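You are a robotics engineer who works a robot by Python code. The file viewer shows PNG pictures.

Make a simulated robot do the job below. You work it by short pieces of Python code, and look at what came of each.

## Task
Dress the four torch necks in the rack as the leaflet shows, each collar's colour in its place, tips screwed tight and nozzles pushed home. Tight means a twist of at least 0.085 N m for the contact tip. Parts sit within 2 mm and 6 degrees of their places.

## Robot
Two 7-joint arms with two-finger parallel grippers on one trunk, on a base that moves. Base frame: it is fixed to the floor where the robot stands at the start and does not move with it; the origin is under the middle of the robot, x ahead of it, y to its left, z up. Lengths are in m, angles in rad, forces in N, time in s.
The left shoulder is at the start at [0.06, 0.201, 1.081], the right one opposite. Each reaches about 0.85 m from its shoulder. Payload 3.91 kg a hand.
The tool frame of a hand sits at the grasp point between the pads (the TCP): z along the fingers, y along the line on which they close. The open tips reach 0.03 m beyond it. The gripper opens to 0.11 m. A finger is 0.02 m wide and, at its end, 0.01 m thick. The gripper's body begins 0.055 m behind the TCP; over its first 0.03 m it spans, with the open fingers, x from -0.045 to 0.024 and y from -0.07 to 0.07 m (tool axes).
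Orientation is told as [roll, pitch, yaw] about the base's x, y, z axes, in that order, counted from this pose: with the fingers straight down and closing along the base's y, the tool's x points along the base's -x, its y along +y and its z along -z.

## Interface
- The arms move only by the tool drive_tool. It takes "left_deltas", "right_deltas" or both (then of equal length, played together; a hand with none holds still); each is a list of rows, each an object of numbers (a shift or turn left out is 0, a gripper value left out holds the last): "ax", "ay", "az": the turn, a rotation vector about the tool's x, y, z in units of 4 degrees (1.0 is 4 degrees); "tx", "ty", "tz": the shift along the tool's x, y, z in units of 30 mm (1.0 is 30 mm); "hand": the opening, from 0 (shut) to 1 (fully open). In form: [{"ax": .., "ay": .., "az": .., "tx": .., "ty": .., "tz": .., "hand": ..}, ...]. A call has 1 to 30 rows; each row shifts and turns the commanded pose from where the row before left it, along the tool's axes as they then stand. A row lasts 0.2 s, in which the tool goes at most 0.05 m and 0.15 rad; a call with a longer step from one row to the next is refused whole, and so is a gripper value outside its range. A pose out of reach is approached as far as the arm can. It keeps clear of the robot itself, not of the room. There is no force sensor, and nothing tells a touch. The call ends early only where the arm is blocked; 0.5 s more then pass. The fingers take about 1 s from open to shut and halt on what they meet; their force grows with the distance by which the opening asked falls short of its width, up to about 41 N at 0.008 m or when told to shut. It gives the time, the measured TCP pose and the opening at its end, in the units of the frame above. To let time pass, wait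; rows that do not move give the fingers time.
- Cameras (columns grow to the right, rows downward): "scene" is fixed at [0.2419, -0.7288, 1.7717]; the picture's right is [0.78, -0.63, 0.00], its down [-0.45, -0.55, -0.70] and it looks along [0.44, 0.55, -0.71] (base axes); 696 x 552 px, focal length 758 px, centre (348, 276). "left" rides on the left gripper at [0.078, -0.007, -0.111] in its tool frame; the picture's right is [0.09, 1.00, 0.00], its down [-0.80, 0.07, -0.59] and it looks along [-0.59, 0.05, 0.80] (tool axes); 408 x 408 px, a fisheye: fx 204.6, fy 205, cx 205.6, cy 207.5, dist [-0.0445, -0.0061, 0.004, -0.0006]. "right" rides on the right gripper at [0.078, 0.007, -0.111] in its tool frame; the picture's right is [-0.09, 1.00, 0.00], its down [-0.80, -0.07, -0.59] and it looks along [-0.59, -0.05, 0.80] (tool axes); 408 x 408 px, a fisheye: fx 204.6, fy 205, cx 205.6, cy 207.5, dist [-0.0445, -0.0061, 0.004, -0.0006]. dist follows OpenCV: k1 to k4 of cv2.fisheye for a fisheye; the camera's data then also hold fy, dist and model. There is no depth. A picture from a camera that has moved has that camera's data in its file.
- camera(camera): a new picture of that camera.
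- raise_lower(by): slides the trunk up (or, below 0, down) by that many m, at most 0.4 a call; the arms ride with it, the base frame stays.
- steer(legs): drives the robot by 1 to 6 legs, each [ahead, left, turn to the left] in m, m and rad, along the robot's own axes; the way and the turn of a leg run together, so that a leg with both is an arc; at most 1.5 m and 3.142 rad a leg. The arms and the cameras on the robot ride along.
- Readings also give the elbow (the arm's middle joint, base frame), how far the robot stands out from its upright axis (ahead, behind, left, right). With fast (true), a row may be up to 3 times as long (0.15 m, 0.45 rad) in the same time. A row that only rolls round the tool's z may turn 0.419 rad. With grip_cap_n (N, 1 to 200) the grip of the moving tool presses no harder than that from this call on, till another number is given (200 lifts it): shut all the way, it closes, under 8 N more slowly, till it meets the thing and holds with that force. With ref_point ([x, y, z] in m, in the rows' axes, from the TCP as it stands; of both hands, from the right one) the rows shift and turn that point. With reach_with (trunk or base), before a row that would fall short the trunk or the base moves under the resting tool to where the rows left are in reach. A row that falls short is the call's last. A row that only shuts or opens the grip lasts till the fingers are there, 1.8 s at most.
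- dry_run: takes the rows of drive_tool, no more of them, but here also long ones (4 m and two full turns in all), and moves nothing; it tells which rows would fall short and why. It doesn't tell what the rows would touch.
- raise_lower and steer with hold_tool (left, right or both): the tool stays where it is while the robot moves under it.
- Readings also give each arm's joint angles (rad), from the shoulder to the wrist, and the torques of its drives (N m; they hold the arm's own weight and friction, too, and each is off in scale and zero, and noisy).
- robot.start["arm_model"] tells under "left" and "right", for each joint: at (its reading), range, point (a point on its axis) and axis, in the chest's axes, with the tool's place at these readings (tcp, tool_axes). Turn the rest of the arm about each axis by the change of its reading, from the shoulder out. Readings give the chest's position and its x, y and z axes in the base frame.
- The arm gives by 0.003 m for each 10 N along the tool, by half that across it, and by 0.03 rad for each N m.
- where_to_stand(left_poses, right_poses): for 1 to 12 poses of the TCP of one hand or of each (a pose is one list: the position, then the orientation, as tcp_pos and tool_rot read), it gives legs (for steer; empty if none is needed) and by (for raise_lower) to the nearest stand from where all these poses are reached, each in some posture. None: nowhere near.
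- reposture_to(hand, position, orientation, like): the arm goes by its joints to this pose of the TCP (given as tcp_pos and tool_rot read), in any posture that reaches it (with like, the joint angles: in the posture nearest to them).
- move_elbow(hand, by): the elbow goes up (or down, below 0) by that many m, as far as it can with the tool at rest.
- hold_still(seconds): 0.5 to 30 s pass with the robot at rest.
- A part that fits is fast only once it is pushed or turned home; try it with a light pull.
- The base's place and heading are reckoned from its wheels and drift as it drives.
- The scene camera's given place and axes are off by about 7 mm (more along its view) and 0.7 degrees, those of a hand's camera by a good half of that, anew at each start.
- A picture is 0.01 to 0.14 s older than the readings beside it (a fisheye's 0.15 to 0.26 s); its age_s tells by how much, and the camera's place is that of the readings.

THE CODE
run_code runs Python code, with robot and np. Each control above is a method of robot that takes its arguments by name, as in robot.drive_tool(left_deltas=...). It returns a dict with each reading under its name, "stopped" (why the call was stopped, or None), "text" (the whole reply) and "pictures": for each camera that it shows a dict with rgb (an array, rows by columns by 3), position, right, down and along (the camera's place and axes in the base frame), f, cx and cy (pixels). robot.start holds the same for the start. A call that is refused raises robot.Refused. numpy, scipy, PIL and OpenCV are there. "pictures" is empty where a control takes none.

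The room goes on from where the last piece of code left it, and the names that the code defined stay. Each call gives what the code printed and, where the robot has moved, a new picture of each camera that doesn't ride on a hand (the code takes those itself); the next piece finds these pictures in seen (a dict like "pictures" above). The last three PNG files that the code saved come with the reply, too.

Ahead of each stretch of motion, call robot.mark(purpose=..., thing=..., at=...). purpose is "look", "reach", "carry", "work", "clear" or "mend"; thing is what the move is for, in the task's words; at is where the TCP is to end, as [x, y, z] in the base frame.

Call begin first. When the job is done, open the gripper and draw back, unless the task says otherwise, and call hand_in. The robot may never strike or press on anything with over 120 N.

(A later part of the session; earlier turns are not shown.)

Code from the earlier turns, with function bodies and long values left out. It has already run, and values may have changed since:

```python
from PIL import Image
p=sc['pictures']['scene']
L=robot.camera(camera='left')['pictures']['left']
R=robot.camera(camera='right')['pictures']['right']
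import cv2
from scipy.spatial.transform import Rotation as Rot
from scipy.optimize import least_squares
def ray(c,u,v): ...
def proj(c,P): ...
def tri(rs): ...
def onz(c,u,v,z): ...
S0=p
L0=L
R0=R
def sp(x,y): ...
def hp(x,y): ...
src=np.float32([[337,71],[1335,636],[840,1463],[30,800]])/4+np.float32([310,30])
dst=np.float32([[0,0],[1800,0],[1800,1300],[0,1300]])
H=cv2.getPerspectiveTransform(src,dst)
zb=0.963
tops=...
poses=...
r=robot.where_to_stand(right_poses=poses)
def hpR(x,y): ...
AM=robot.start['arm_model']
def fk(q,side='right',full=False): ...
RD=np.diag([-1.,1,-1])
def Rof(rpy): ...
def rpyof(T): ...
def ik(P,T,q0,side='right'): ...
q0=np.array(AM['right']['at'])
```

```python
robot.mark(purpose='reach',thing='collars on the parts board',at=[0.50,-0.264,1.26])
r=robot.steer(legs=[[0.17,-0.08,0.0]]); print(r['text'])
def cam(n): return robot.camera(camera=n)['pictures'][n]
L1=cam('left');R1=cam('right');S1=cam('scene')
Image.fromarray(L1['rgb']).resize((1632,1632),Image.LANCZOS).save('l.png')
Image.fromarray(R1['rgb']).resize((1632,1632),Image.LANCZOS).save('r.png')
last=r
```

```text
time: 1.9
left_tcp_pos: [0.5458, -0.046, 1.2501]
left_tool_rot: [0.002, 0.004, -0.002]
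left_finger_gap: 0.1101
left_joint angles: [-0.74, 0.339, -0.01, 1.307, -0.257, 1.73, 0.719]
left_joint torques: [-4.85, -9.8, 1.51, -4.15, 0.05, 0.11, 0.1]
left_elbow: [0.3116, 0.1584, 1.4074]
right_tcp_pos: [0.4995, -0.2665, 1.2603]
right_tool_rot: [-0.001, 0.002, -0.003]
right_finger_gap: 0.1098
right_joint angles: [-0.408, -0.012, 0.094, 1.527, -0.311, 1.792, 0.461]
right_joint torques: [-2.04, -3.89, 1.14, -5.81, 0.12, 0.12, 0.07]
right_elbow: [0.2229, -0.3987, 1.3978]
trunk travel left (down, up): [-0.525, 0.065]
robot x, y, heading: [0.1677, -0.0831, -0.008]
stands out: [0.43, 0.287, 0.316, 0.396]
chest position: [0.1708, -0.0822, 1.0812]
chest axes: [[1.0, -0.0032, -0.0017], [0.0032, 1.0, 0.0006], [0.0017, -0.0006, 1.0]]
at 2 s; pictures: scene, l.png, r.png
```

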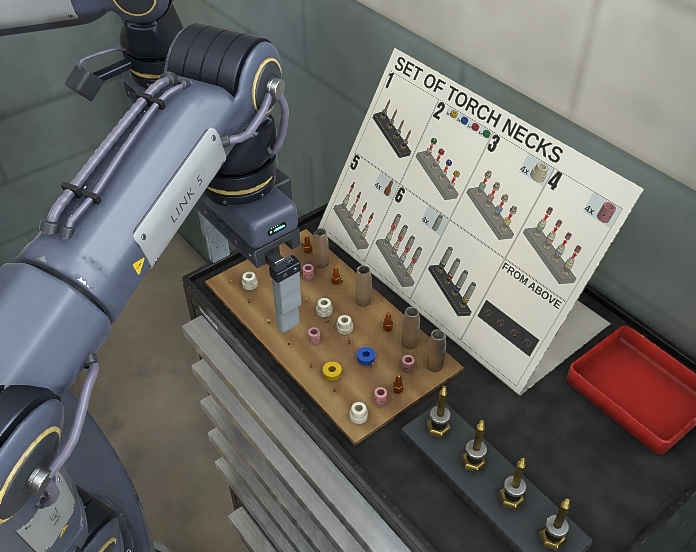

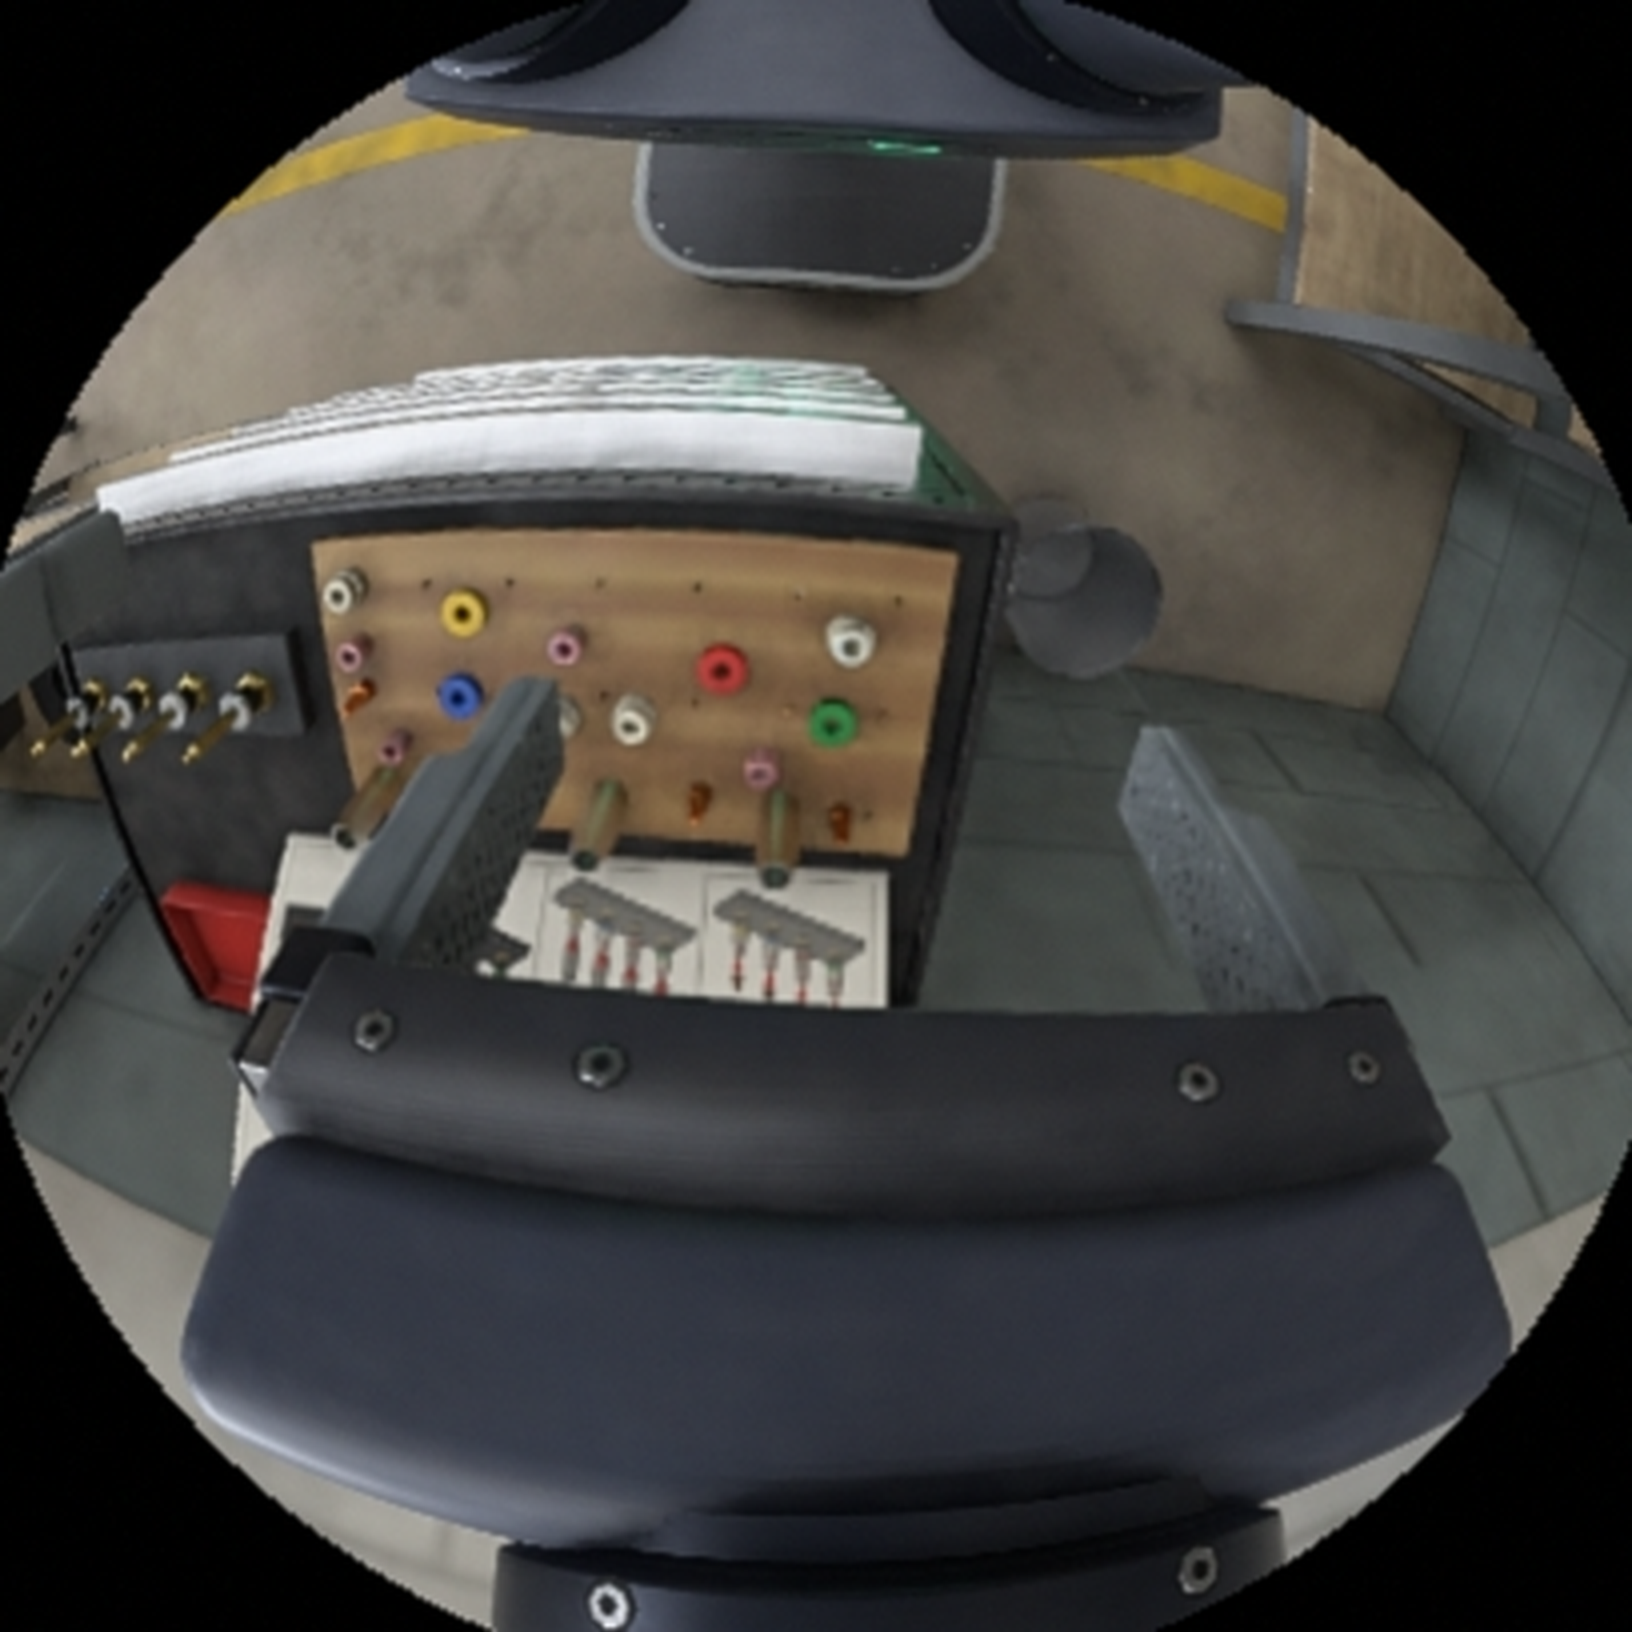

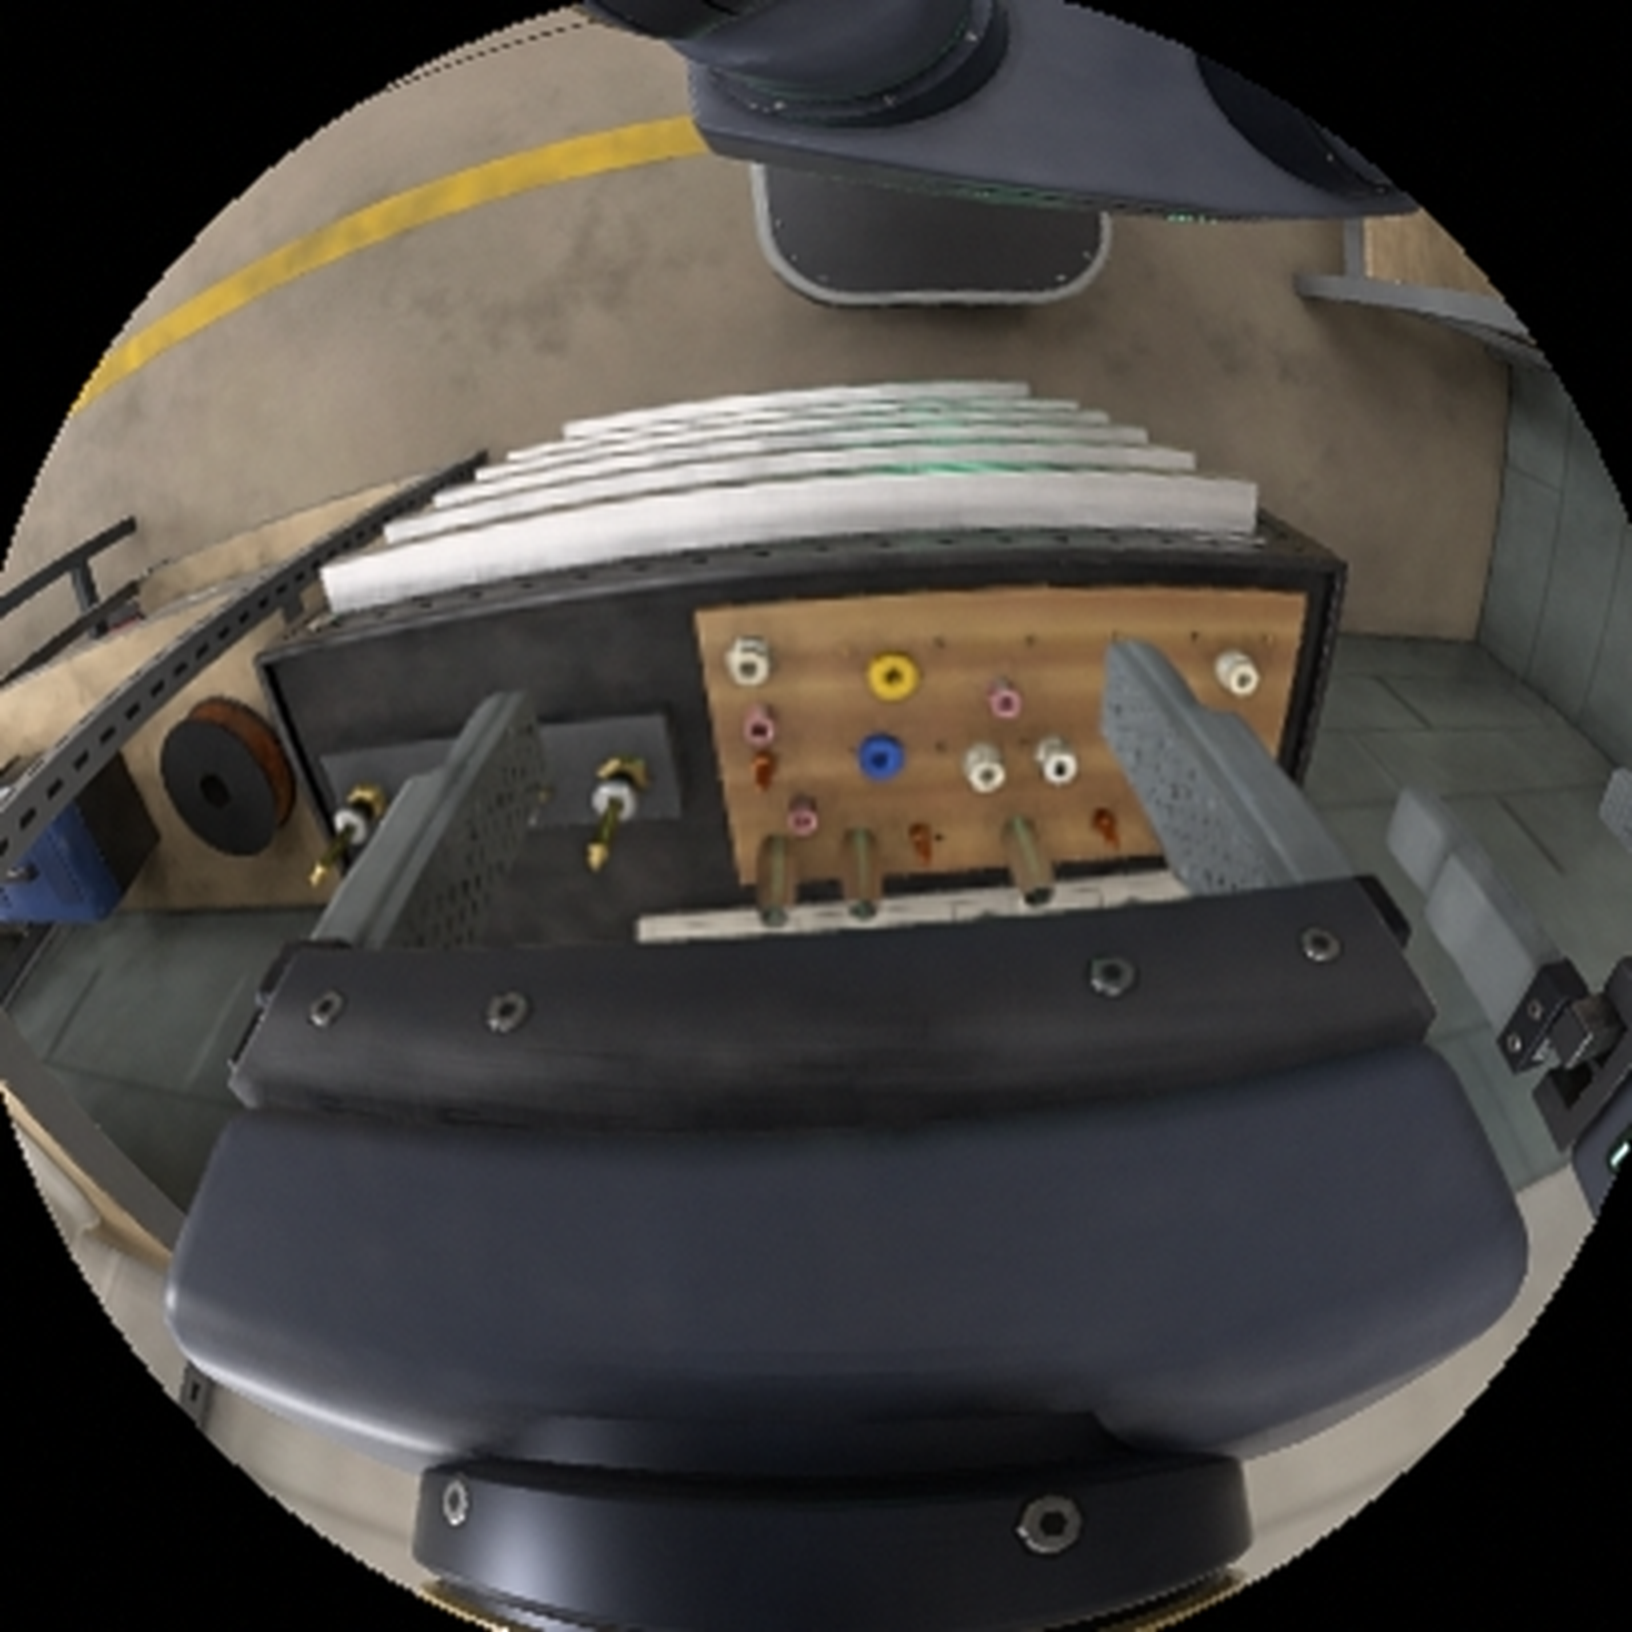

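```python
def q4(x,y): return ((x+.5)/4-.5,(y+.5)/4-.5)
def camR(c): 
    M=np.array([c['right'],c['down'],c['along']]).T; U,_,Vt=np.linalg.svd(M); return U@Vt
def mkcam(c,Rm,pos):
    d=dict(c); d['right'],d['down'],d['along']=Rm[:,0],Rm[:,1],Rm[:,2]; d['position']=np.array(pos); return d
def corr(c,x):
    Rm=camR(c); return mkcam(c,Rm@Rot.from_rotvec(x[3:]).as_matrix(),np.array(c['position'])+Rm@x[:3])
obs={'S':{k:sp(*v[0]) for k,v in tops.items() if k[0]!='t'},
'L':{k:q4(*v) for k,v in dict(green=(831,722),red=(721,670),blue=(458,697),yellow=(462,613),w1=(851,648),w2=(631,725),w4=(338,596),p1=(761,772),p2=(564,649),p3=(391,750),p4=(349,657),c1=(957,551),c2=(311,541),c4=(905,856),k1=(186,758),k2=(127,755),k3=(76,752),k4=(35,750),n1=(776,878),n2=(586,858),n4=(344,837)).items()},
'R':{k:q4(*v) for k,v in dict(yellow=(892,677),blue=(881,759),w1=(1243,680),w2=(1061,768),w3=(986,775),w4=(748,665),p2=(1005,703),p3=(803,820),p4=(759,729),c1=(1306,594),c2=(695,610),k1=(595,866),k4=(317,882),n2=(1038,897),n3=(864,909),n4=(773,915)).items()}}
obs['S'].update({k:sp(*v) for k,v in dict(c1=(61,287),c2=(659,935),c3=(1094,632),c4=(465,76),k1=(1016,708),k2=(1167,845),k3=(1329,996),k4=(1506,1157)).items()})
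names=list(obs['S'].keys())
def typ(k): return 'col' if k in('green','red','blue','yellow') else k[0]
types=['col','w','p','n','c','k']; z0=dict(col=.973,w=.983,p=.983,n=1.027,c=.963,k=1.065)
x0=np.r_[np.zeros(18),[z0[t] for t in types],np.array([onz(S0,*obs['S'][k],z0[typ(k)])[:2] for k in names]).ravel()]
def unpack(x):
    zz=dict(zip(types,x[18:24])); return {k:np.r_[x[24+2*i:26+2*i],zz[typ(k)]] for i,k in enumerate(names)}
def res(x):
    Pn=unpack(x); out=[]
    for j,(n,c) in enumerate([('S',S0),('L',L1),('R',R1)]):
        cc=corr(c,x[6*j:6*j+6]); ks=list(obs[n]); out.append(((proj(cc,[Pn[k] for k in ks])-np.array([obs[n][k] for k in ks]))/0.4).ravel())
    out.append(x[:18]/np.r_[[.006,.006,.01],[.008]*3,[.003]*3,[.005]*3,[.003]*3,[.005]*3])
    return np.concatenate(out)
s=least_squares(res,x0,x_scale=0.001); print(np.sqrt(np.mean(s.fun**2)),s.x[:18].round(4).reshape(3,6),dict(zip(types,s.x[18:24].round(4))))
PT=unpack(s.x); Sc=corr(S0,s.x[:6]); xR=s.x[12:18]
for k in names: print(k,PT[k].round(4))
for k in ['t1','t2','t3','t4']: PT[k]=onz(Sc,*sp(*tops[k][0]),PT['c1'][2]+.032); print(k,PT[k].round(4))
for rr,c in [(robot.start,R0),(last,R1)]:
    T=Rof(rr['right_tool_rot']); Pq,Tq=fk(rr['right_joint angles']); C=np.array(rr['chest axes']).T
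    print('cam in tool',(T.T@(c['position']-rr['right_tcp_pos'])).round(4),(T.T@camR(c)).round(4).tolist(),'fk',(C@Pq+rr['chest position']-rr['right_tcp_pos']).round(4),rpyof(C@Tq).round(4))
```

```text
0.5289926976517884 [[ 0.0034 -0.0022 -0.0029  0.0007 -0.0013  0.0021]
 [-0.001  -0.0023  0.0007  0.0044 -0.0058 -0.0007]
 [ 0.0016  0.0011 -0.0009 -0.0037  0.0058  0.0027]] {'col': np.float64(0.9793), 'w': np.float64(0.9874), 'p': np.float64(0.9879), 'n': np.float64(1.0324), 'c': np.float64(0.9687), 'k': np.float64(1.065)}
green [ 0.6714 -0.0356  0.9793]
red [ 0.6445 -0.0945  0.9793]
blue [ 0.6667 -0.2445  0.9793]
yellow [ 0.6156 -0.2358  0.9793]
w1 [ 0.6233 -0.0299  0.9874]
w2 [ 0.6758 -0.1412  0.9874]
w3 [ 0.6776 -0.185   0.9874]
w4 [ 0.5993 -0.3104  0.9874]
p1 [ 0.7001 -0.0709  0.9879]
p2 [ 0.632  -0.1753  0.9879]
p3 [ 0.6987 -0.2925  0.9879]
p4 [ 0.6369 -0.3091  0.9879]
n1 [ 0.7335 -0.0594  1.0324]
n2 [ 0.7321 -0.1602  1.0324]
n3 [ 0.7311 -0.2608  1.0324]
n4 [ 0.7307 -0.3113  1.0324]
c1 [0.5744 0.0185 0.9687]
c2 [ 0.571  -0.3375  0.9687]
c3 [ 0.7579 -0.339   0.9687]
c4 [0.7626 0.0179 0.9687]
k1 [ 0.6597 -0.3912  1.065 ]
k2 [ 0.6592 -0.4513  1.065 ]
k3 [ 0.6581 -0.5118  1.065 ]
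k4 [ 0.6579 -0.5718  1.065 ]
t1 [ 0.7329 -0.0259  1.0007]
t2 [ 0.7254 -0.1058  1.0007]
t3 [ 0.7253 -0.2226  1.0007]
t4 [ 0.665  -0.311   1.0007]
cam in tool [ 0.0768  0.0069 -0.1108] [[-0.0858, -0.8012, -0.5923], [0.9963, -0.0696, -0.0503], [-0.0009, -0.5944, 0.8042]] fk [-0.0018  0.0008 -0.0007] [-0.0001  0.0009 -0.0003]
cam in tool [ 0.0768  0.0067 -0.1112] [[-0.088, -0.8013, -0.5917], [0.9961, -0.0723, -0.0503], [-0.0025, -0.5939, 0.8046]] fk [-0.0016 -0.0004  0.0006] [-0.0002  0.0031 -0.0054]
at 2 s; pictures: none, as the robot has not moved
```

```python
CMD={'right':[np.array(last['right_tcp_pos'])+[-0.0008,0,0],Rof([0,0,-0.003])],'left':[np.array(last['left_tcp_pos']),Rof([0,0,-0.003])]}
LOG=[]
def rows_from(poses,side='right',hands=None):
    P,T=CMD[side]; rows=[]
    for i,(Pn,Tn) in enumerate(poses):
        d=T.T@(Pn-P)/0.03; a=Rot.from_matrix(T.T@Tn).as_rotvec()/np.radians(4)
        row=dict(tx=float(d[0]),ty=float(d[1]),tz=float(d[2]),ax=float(a[0]),ay=float(a[1]),az=float(a[2]))
        if hands is not None and hands[i] is not None: row['hand']=float(np.clip(hands[i]/0.11,0,1))
        rows.append(row); P,T=Pn,Tn
    return rows
def yawof(side='right'): return rpyof(CMD[side][1])[2]
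YAW={'right':-0.003,'left':-0.003}
def path(way,side='right',v=0.04,w=0.13,rad=0.03,n=None):
    # way: list of (x,y,z,yaw); rounded corners, eased ends
    pts=[np.r_[CMD[side][0],YAW[side]]]+[np.array(q,float) for q in way]
    dense=[pts[0]]
    for i in range(1,len(pts)):
        if i<len(pts)-1:
            a,b,c=pts[i-1],pts[i],pts[i+1]
            la,lc=np.linalg.norm((b-a)[:3]),np.linalg.norm((c-b)[:3])
            rr=min(rad,0.5*la,0.5*lc)
            A=b+(a-b)*rr/max(la,1e-9);C=b+(c-b)*rr/max(lc,1e-9)
            for t in np.linspace(0,1,12): dense.append((1-t)**2*A+2*t*(1-t)*b+t*t*C)
        else: dense.append(pts[i])
    dense=np.array(dense); dd=np.diff(dense,axis=0)
    cost=np.maximum(np.linalg.norm(dd[:,:3],axis=1)/v,np.abs(dd[:,3])/w)+1e-9
    s=np.r_[0,np.cumsum(cost)]
    if n is None: n=int(np.ceil(s[-1]+1.0)) if s[-1]>0.5 else 1
    wts=np.ones(n)
    if n>=3: wts[0]=0.55;wts[-1]=0.45
    ss=np.cumsum(wts)/wts.sum()*s[-1]
    return [np.array([np.interp(t,s,dense[:,j]) for j in range(4)]) for t in ss]
TILT=[0.0,0.0]
def topose(q,side='right'): 
    return (q[:3].copy(),Rof([0,0,q[3]]) if side=='left' else Rot.from_rotvec([TILT[0],TILT[1],0]).as_matrix()@Rof([0,0,q[3]]))
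def play(qs,hands=None,left=None,quiet=False,**kw):
    global last
    poses=[topose(q) for q in qs]; rows=rows_from(poses,hands=hands)
    args=dict(right_deltas=rows,**kw)
    if left is not None:
        lp=[topose(q,'left') for q in left]; args['left_deltas']=rows_from(lp,'left')
    r=robot.drive_tool(**args); last=r
    CMD['right']=list(poses[-1]); YAW['right']=qs[-1][3]
    if left is not None: CMD['left']=list(lp[-1]); YAW['left']=left[-1][3]
    LOG.append((qs[-1].copy(),r))
    if not quiet or r['stopped']: show(r)
    if r['stopped']: raise RuntimeError('stopped: '+str(r['stopped'])+r['text'])
    return r
def show(r):
    print('t',r['time'],'cmd',CMD['right'][0].round(4),round(YAW['right'],3),'err mm',((np.array(r['right_tcp_pos'])-CMD['right'][0])*1000).round(1),'rot',r['right_tool_rot'],'gap',r['right_finger_gap'],'q',r['right_joint angles'],'tau',r['right_joint torques'],'chest z',r['chest position'][2])
def go(way,gap=None,gap_from=0,quiet=False,cap=None,**kw):
    qs=path(way,**kw); hands=None
    if gap is not None: hands=[gap if i>=gap_from else None for i in range(len(qs))]
    return play(qs,hands,quiet=quiet,**({} if cap is None else dict(grip_cap_n=cap)))
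VIEWS=[]
def look(tag=''):
    c=cam('right'); v=dict(c=c,r=last,cmd=(CMD['right'][0].copy(),CMD['right'][1].copy()),yaw=YAW['right'],tag=tag); VIEWS.append(v); return v
VIEWS.append(dict(c=R1,r=last,cmd=(CMD['right'][0].copy(),CMD['right'][1].copy()),yaw=YAW['right'],tag='start'))
y=PT['yellow']
robot.mark(purpose='reach',thing='yellow collar',at=[y[0],y[1],1.0])
qs=path([[y[0],y[1],1.16,0],[y[0],y[1],1.05,0]],rad=0.06)
ql=path([[0.47,0.21,1.25,0]],'left',n=len(qs))
play(qs,[0.044]*len(qs),left=ql)
v=look('above yellow')
Image.fromarray(v['c']['rgb']).crop((40,60,380,260)).resize((1700,1000),Image.LANCZOS).save('r.png')
```

```text
t 4.6 cmd [ 0.6156 -0.2358  1.05  ] 0.0 err mm [-1.5  1.7  1.3] rot [0.001, 0.002, -0.001] gap 0.0443 q [-0.267, 0.403, 0.002, 1.712, -0.368, 1.15, 0.44] tau [-3.84, -9.64, 1.3, -5.73, 0.09, 0.06, 0.02] chest z 1.0805
at 5 s; pictures: scene, r.png
```

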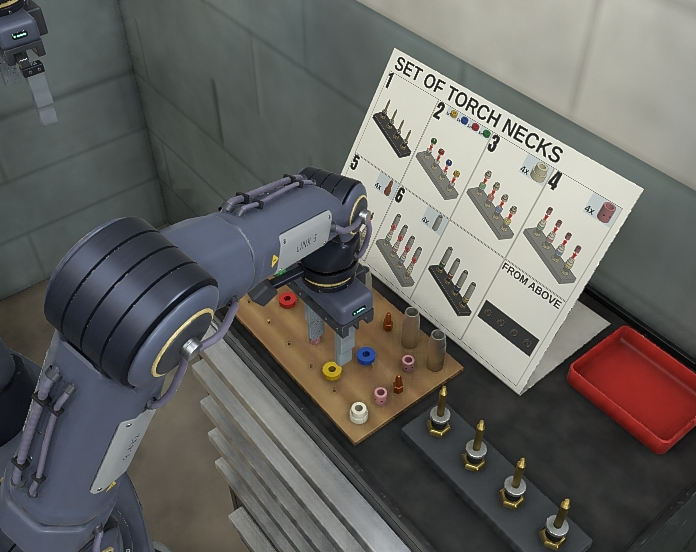

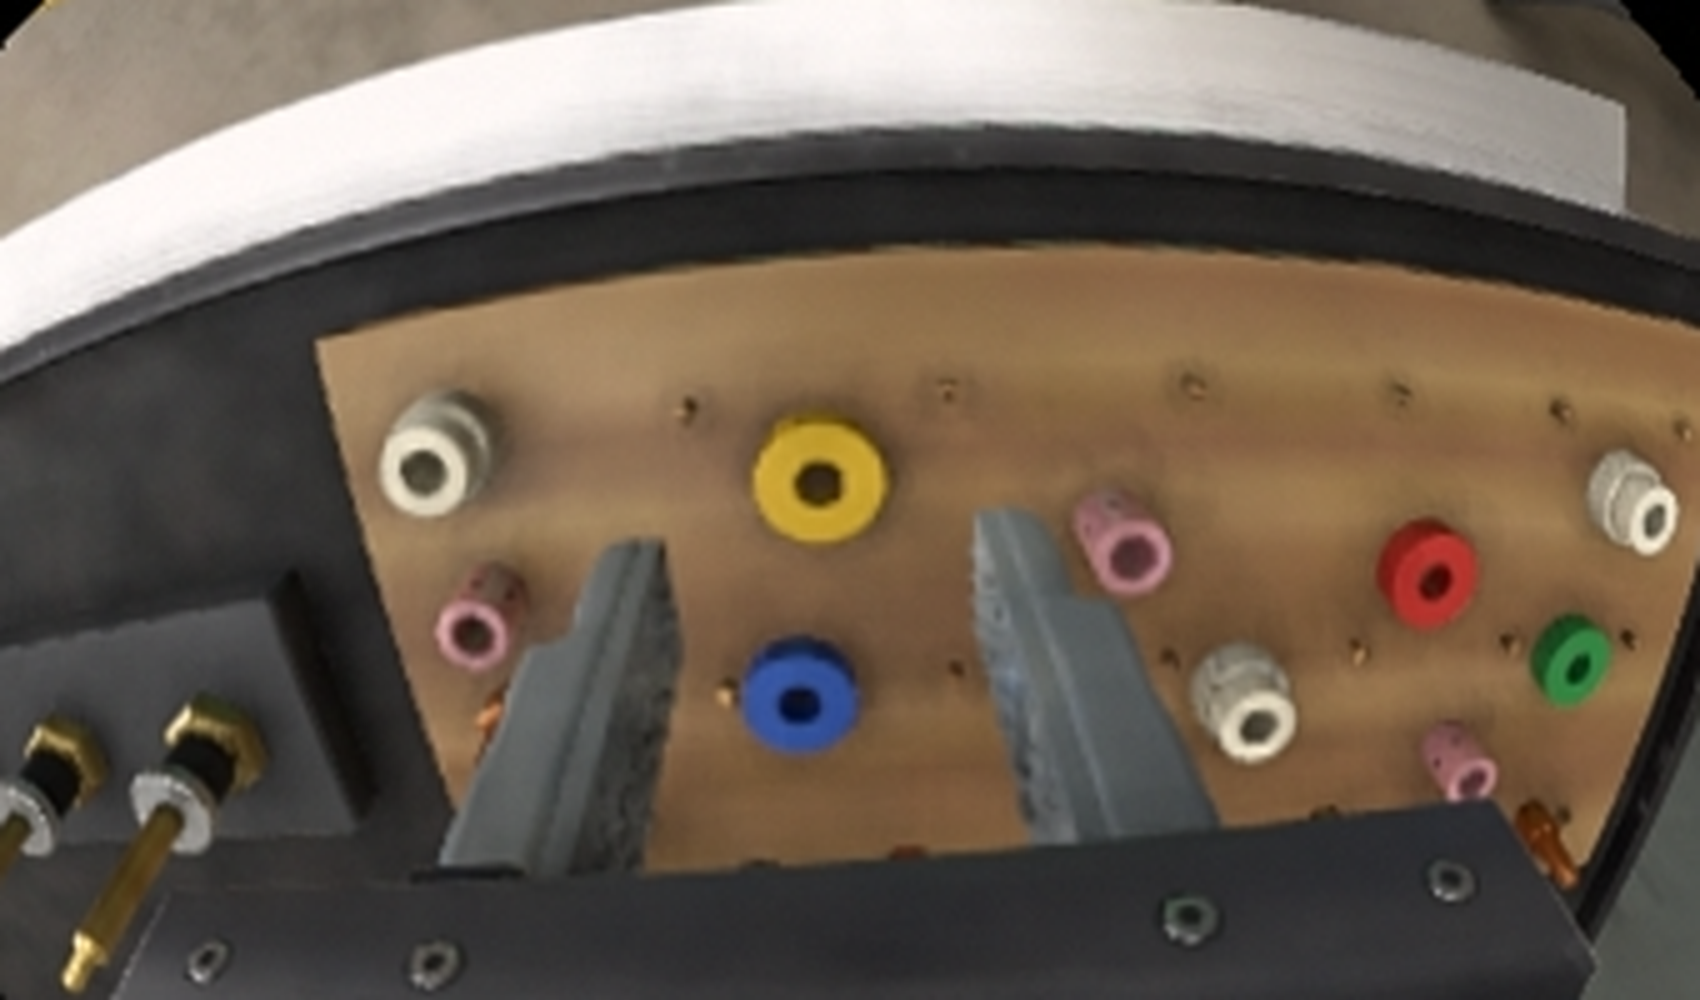

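```python
lib = r'''
from scipy.ndimage import map_coordinates, gaussian_filter
DIM=dict(zb=0.9687,colR=.013,colH=.010,hole=.0045,wR=.011,wr=.00875,wH=.020,wh=.010,pR=.0077,pH=.020,phole=.0045,
         nR=.0115,nr=.009,nH=.064,nh=.045,nhole=.0075,fz=1.012,fR=.012,kR=.004,kz=1.056,kr=.0024,kt=1.065,tR=.0055,th=.012,tr=.003,tH=.032,tr0=.0038)
def typ(k): return 'col' if k in('green','red','blue','yellow') else k[0]
def profile(t,D):
    # segments (z0,z1,r0,r1), circles (z,r), all from the object's origin
    if t=='col': return [(0,D['colH'],D['colR'],D['colR'])],[(D['colH'],D['colR']),(D['colH'],D['hole']),(0,D['colR'])]
    if t=='w': return [(0,D['wh'],D['wR'],D['wR']),(D['wh'],D['wH'],D['wr'],D['wr'])],[(D['wH'],D['wr']),(D['wH'],D['hole'])]
    if t=='p': return [(0,D['pH'],D['pR'],D['pR'])],[(D['pH'],D['pR']),(D['pH'],D['phole'])]
    if t=='n': return [(0,D['nh'],D['nR'],D['nR']),(D['nh'],D['nH'],D['nR'],D['nr'])],[(D['nH'],D['nr']),(0,D['nR'])]
    if t=='t': return [(0,D['th'],D['tR'],D['tR']),(D['th'],D['tH'],D['tr0'],D['tr'])],[]
    if t=='k': return [(D['fz']-.003,D['fz'],D['fR'],D['fR']),(D['fz'],D['kz'],D['kR'],D['kR']),(D['kz'],D['kt']-.001,D['kr'],D['kr'])],[(D['fz'],D['fR'])]
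def prims(t):
    segs,circ=profile(t,DIM); out=[]
    for i,(z,r) in enumerate(circ):
        n=int(max(12,2*np.pi*r/0.0015))
        out+=[(0,i,2*np.pi*j/n) for j in range(n)]
    for i,(z0,z1,r0,r1) in enumerate(segs):
        if z1-z0<0.005: continue
        n=int(max(2,(z1-z0)/0.002))
        for sgn in (1,2): out+=[(sgn,i,(j+.5)/n*.8+.1) for j in range(n)]
    return np.array(out)
def pts3(t,pr,pos,campos,D,Rm=None):
    segs,circ=profile(t,D); segs=np.array(segs); circ=np.array(circ+[(0,0)])
    Rm=np.eye(3) if Rm is None else Rm
    cp=Rm.T@(campos-pos); a=np.arctan2(cp[1],cp[0]); dist=np.hypot(cp[0],cp[1])
    kind=pr[:,0].astype(int); idx=pr[:,1].astype(int); s=pr[:,2]
    c=circ[np.where(kind==0,idx,0)]; g=segs[np.where(kind>0,idx,0)]
    z=np.where(kind==0,c[:,0],g[:,0]+s*(g[:,1]-g[:,0])); r=np.where(kind==0,c[:,1],g[:,2]+s*(g[:,3]-g[:,2]))
    sl=(g[:,3]-g[:,2])/(g[:,1]-g[:,0])
    th=np.where(kind==0,s,a+np.where(kind==1,1,-1)*np.arccos(np.clip((r+sl*(cp[2]-z))/dist,-1,1)))
    P=np.stack([r*np.cos(th),r*np.sin(th),z],1)
    Tn=np.where((kind==0)[:,None],np.stack([-np.sin(th),np.cos(th),0*th],1),np.stack([sl*np.cos(th),sl*np.sin(th),1+0*th],1))
    return P@Rm.T+pos,Tn@Rm.T
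def inside(t,Q,m):
    segs,_=profile(t,DIM); rr=np.hypot(Q[...,0],Q[...,1]); z=Q[...,2]; o=np.zeros(z.shape,bool)
    for z0,z1,r0,r1 in segs: o|=(z>z0-m)&(z<z1+m)&(rr<r0+(r1-r0)*np.clip((z-z0)/(z1-z0),0,1)+m)
    return o
def visible(k,P,campos,objs,tool=None,gap=None):
    d=campos-P; Ln=np.linalg.norm(d,axis=1,keepdims=True); d=d/Ln
    Q=P[:,None]+d[:,None]*np.arange(0.001,0.10,0.001)[None,:,None]
    vis=~inside(typ(k),Q-objs[k],-0.0002).any(1)
    for j,pj in objs.items():
        if j!=k and np.linalg.norm((pj-objs[k])[:2])<0.13: vis&=~inside(typ(j),Q-pj,0.0008).any(1)
    if tool is not None:
        Q=P[:,None]+(campos-P)[:,None]*np.linspace(0,0.9,150)[None,:,None]
        Qt=(Q-tool[0])@tool[1]; ay=np.abs(Qt[...,1]); zt=Qt[...,2]
        f=(np.abs(Qt[...,0])<0.0125)&(ay>gap/2-0.0012)&(ay<gap/2+np.where(zt>0.003,0.0125,0.019))&(zt<0.032)&(zt>-0.07)
        b=(Qt[...,0]<0.027)&(Qt[...,0]>-.05)&(ay<0.075)&(zt<-0.052)&(zt>-0.12)
        vis&=~(f|b).any(1)
    return vis
def edges(c,k,objs,tool=None,gap=None,rng=1.6,Rm=None,thr=6):
    t=typ(k); pr=prims(t); P,Tn=pts3(t,pr,objs[k],c['position'],DIM,Rm)
    vis=visible(k,P,c['position'],objs,tool,gap); pr,P,Tn=pr[vis],P[vis],Tn[vis]
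    if len(pr)==0: return None
    uv=proj(c,P); tt=proj(c,P+Tn*1e-4)-uv; tt/=np.linalg.norm(tt,axis=1,keepdims=True)+1e-12; nn=np.stack([-tt[:,1],tt[:,0]],1)
    ss=np.arange(-rng-.5,rng+.501,0.1); im=c['rgb'].astype(float); H,W=im.shape[:2]
    X=uv[:,None]+nn[:,None]*ss[None,:,None]
    x0,y0=np.maximum(np.floor(X.reshape(-1,2).min(0)).astype(int)-6,0); x1,y1=np.ceil(X.reshape(-1,2).max(0)).astype(int)+7
    sub=im[y0:y1,x0:x1]
    if sub.size==0: return None
    val=np.stack([map_coordinates(sub[...,j],[X[...,1]-y0,X[...,0]-x0],order=3,mode='nearest') for j in range(3)],-1)
    g=np.linalg.norm(val[:,10:]-val[:,:-10],axis=2); sm=ss[5:-5]
    i=np.argmax(g*np.exp(-0.5*(sm/(1.2*rng))**2)**0.5,1); gm=g[np.arange(len(i)),i]
    ok=(i>0)&(i<len(sm)-1)&(gm>thr)&(uv[:,0]>3)&(uv[:,1]>3)&(uv[:,0]<W-4)&(uv[:,1]<H-4)
    if ok.sum()<6: return None
    return dict(k=k,pr=pr[ok],uv=(uv+nn*sm[i][:,None])[ok],n=nn[ok],w=np.clip(gm[ok]/40,0.25,1))
def eres(c,e,pos,D,Rm=None):
    P,_=pts3(typ(e['k']),e['pr'],pos,c['position'],D,Rm)
    return ((proj(c,P)-e['uv'])*e['n']).sum(1)*e['w']
def overlay(c,objs,box,z=6,tool=None,gap=None,ks=None,extra=None):
    from PIL import ImageDraw
    box=[int(round(b)) for b in box]
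    im=Image.fromarray(c['rgb']).crop(box).resize(((box[2]-box[0])*z,(box[3]-box[1])*z),Image.BICUBIC); d=ImageDraw.Draw(im)
    for k in (objs if ks is None else ks):
        P,_=pts3(typ(k),prims(typ(k)),objs[k],c['position'],DIM); P=P[visible(k,P,c['position'],objs,tool,gap)]
        if len(P):
            for u,v in (proj(c,P)+.5-box[:2])*z: d.ellipse([u-1,v-1,u+1,v+1],fill=(0,255,255))
    if extra is not None:
        for u,v in (proj(c,extra)+.5-box[:2])*z: d.ellipse([u-2,v-2,u+2,v+2],fill=(255,0,255))
    return im
def hcat(ims):
    W=sum(i.width for i in ims);H=max(i.height for i in ims);o=Image.new('RGB',(W,H));x=0
    for i in ims: o.paste(i,(x,0));x+=i.width
    return o
def vcat(ims):
    W=max(i.width for i in ims);H=sum(i.height for i in ims);o=Image.new('RGB',(W,H));y=0
    for i in ims: o.paste(i,(0,y));y+=i.height
    return o
'''
exec(lib)
MP0=np.array([0.0775,0.007,-0.111]); _M=np.array([[-0.0872,-0.8015,-0.5916],[0.9962,-0.0701,-0.0518],[0,-0.5938,0.8046]]);U,_,Vt=np.linalg.svd(_M);MR0=U@Vt
def toolmeas(v):
    r=v['r'];c=v['c']
    T1=Rof(r['right_tool_rot']);P1=np.array(r['right_tcp_pos'])
    T2=camR(c)@MR0.T;P2=c['position']-T2@MP0
    Pq,Tq=fk(r['right_joint angles']);C=np.array(r['chest axes']).T
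    return (P1,T1),(P2,T2),(C@Pq+r['chest position'],C@Tq)
for v in VIEWS:
    for P,T in toolmeas(v): print(v['tag'],((P-v['cmd'][0])*1e3).round(1),rpyof(T).round(4))
OBJ={k:np.r_[PT[k][:2],0 if k[0]=='k' else DIM['zb']] for k in PT if k[0]!='c'}
v=VIEWS[-1]; c=corr(v['c'],xR)
a=overlay(c,OBJ,(40,120,380,260),5,v['cmd'],0.044)
b=overlay(Sc,OBJ,(410,375,590,552),5)
vcat([a,b]).save('r.png')
```

```text
start [0.8 0.  0. ] [-0.001  0.002 -0.003]
start [ 1.5 -0.1  0.2] [ 0.0015  0.0018 -0.0038]
start [-0.8 -0.4  0.6] [-0.0002  0.0031 -0.0054]
above yellow [-1.5  1.7  1.3] [ 0.001  0.002 -0.001]
above yellow [-1.3  0.   0.2] [ 0.0013  0.0031 -0.0025]
above yellow [-1.2  0.9  2.5] [ 0.0021  0.0012 -0.0015]
at 5 s; pictures: r.png
```

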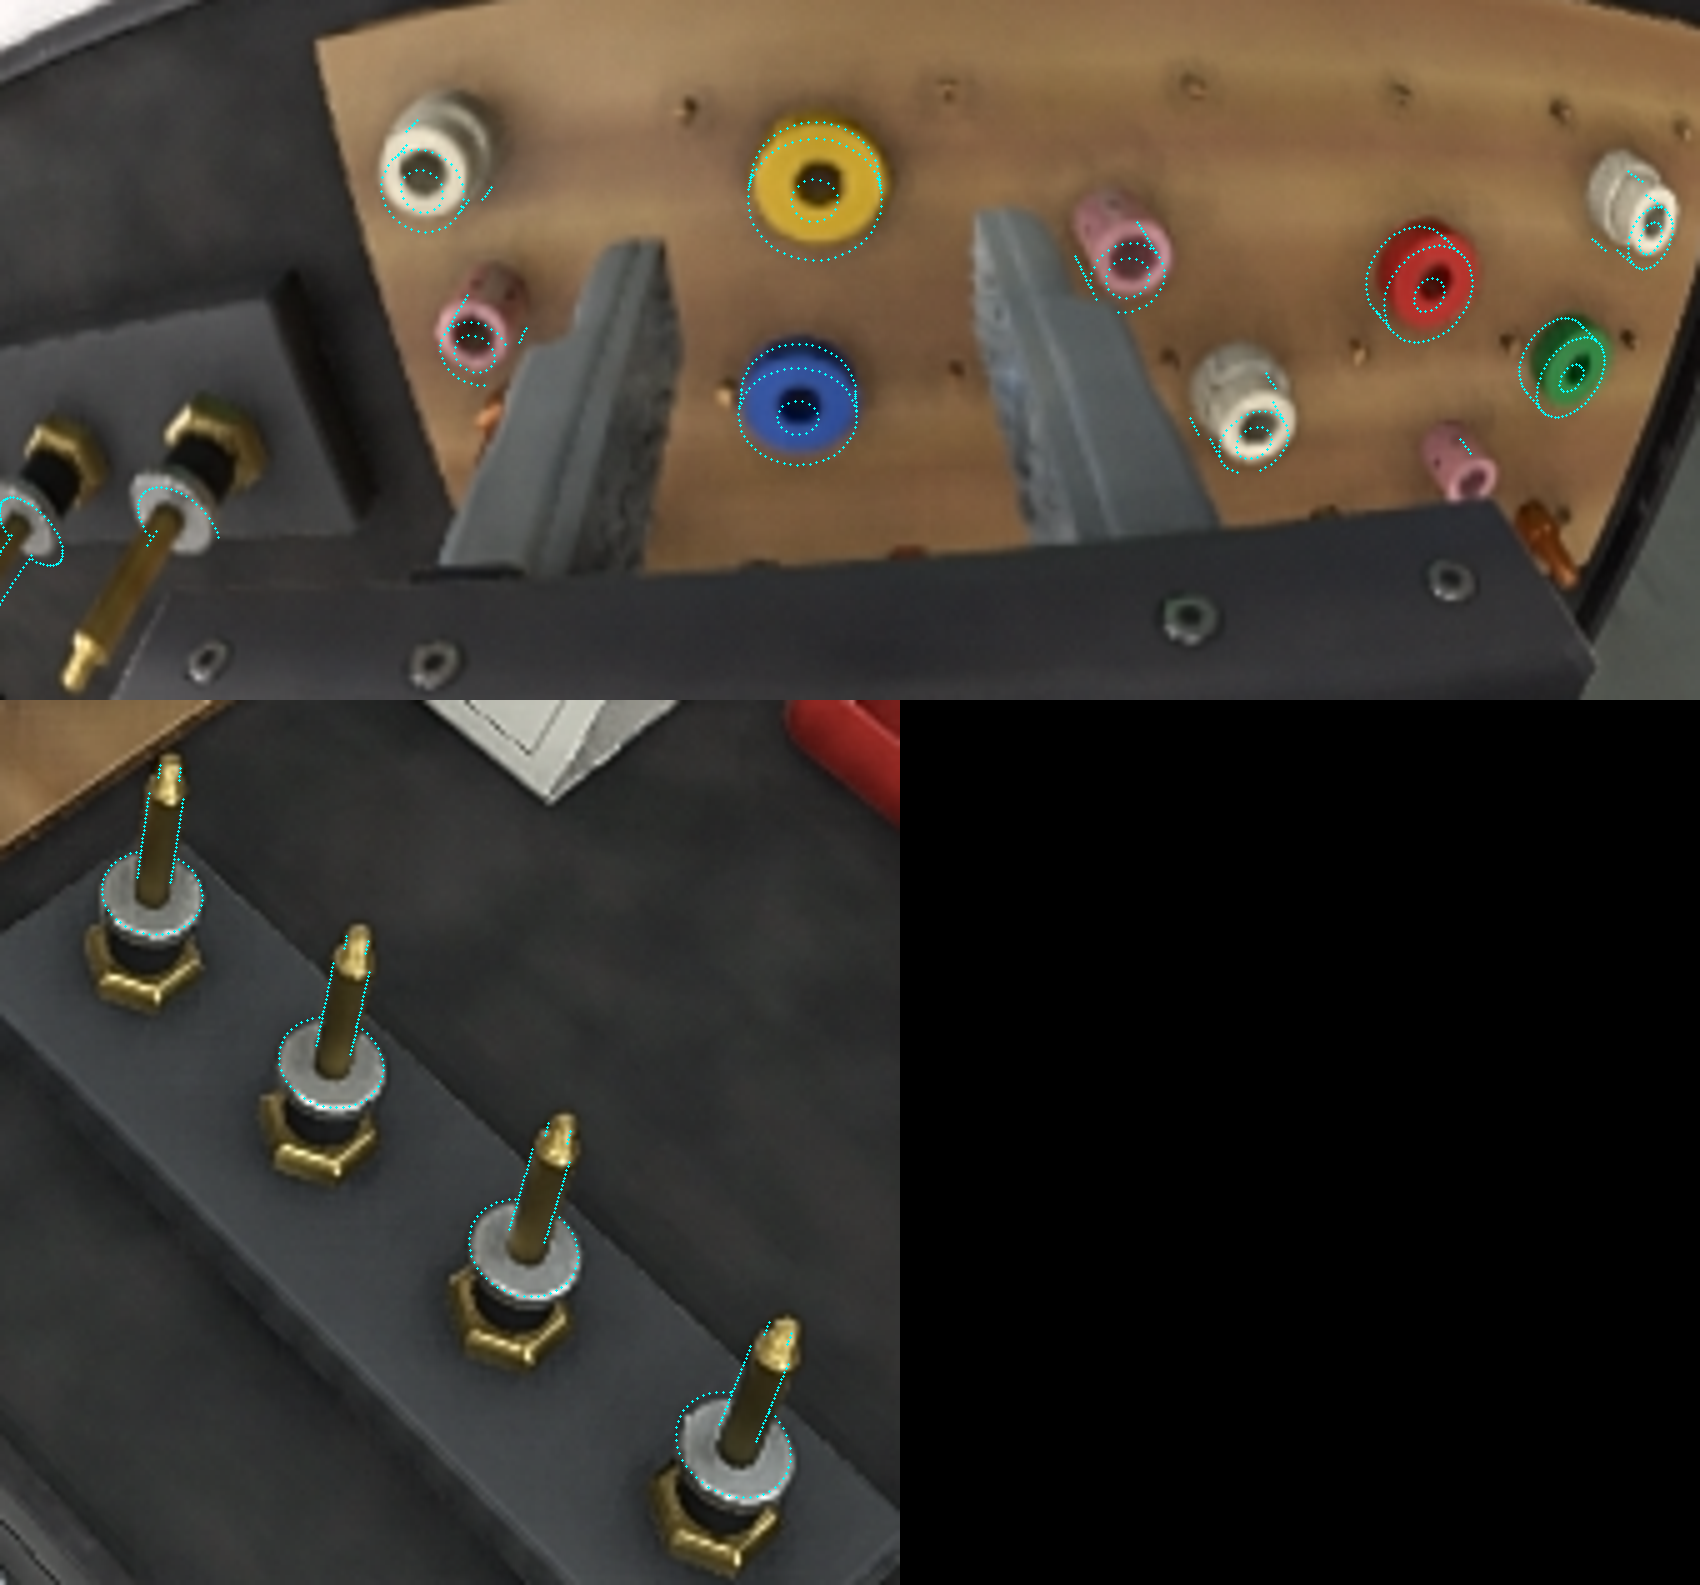

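```python
def fingerpts(gap): 
    o=[]
    for sg in (-1,1):
        o+=[[0.01,sg*gap/2,z] for z in np.arange(0.03,-0.031,-0.01)]+[[-0.01,sg*gap/2,0.03],[0.01,sg*(gap/2+.01),0.03]]
    return np.array(o)
def toolcam(c,x): return corr(mkcam(c,MR0,MP0),x)
ims=[]
for v,bx in [(VIEWS[0],[(95,165,150,235),(265,150,320,220)]),(VIEWS[1],[(135,160,190,230),(222,155,277,225)])]:
    for b in bx: ims.append(overlay(toolcam(v['c'],np.zeros(6)),{},b,8,extra=fingerpts(v['r']['right_finger_gap'])))
b=[overlay(mkcam(R0,MR0,MP0),{},b,8,extra=fingerpts(0.11)) for b in [(95,165,150,235),(265,150,320,220)]]
vcat([hcat(ims),hcat(b)]).save('r.png')
```

```text
at 5 s; pictures: r.png
```

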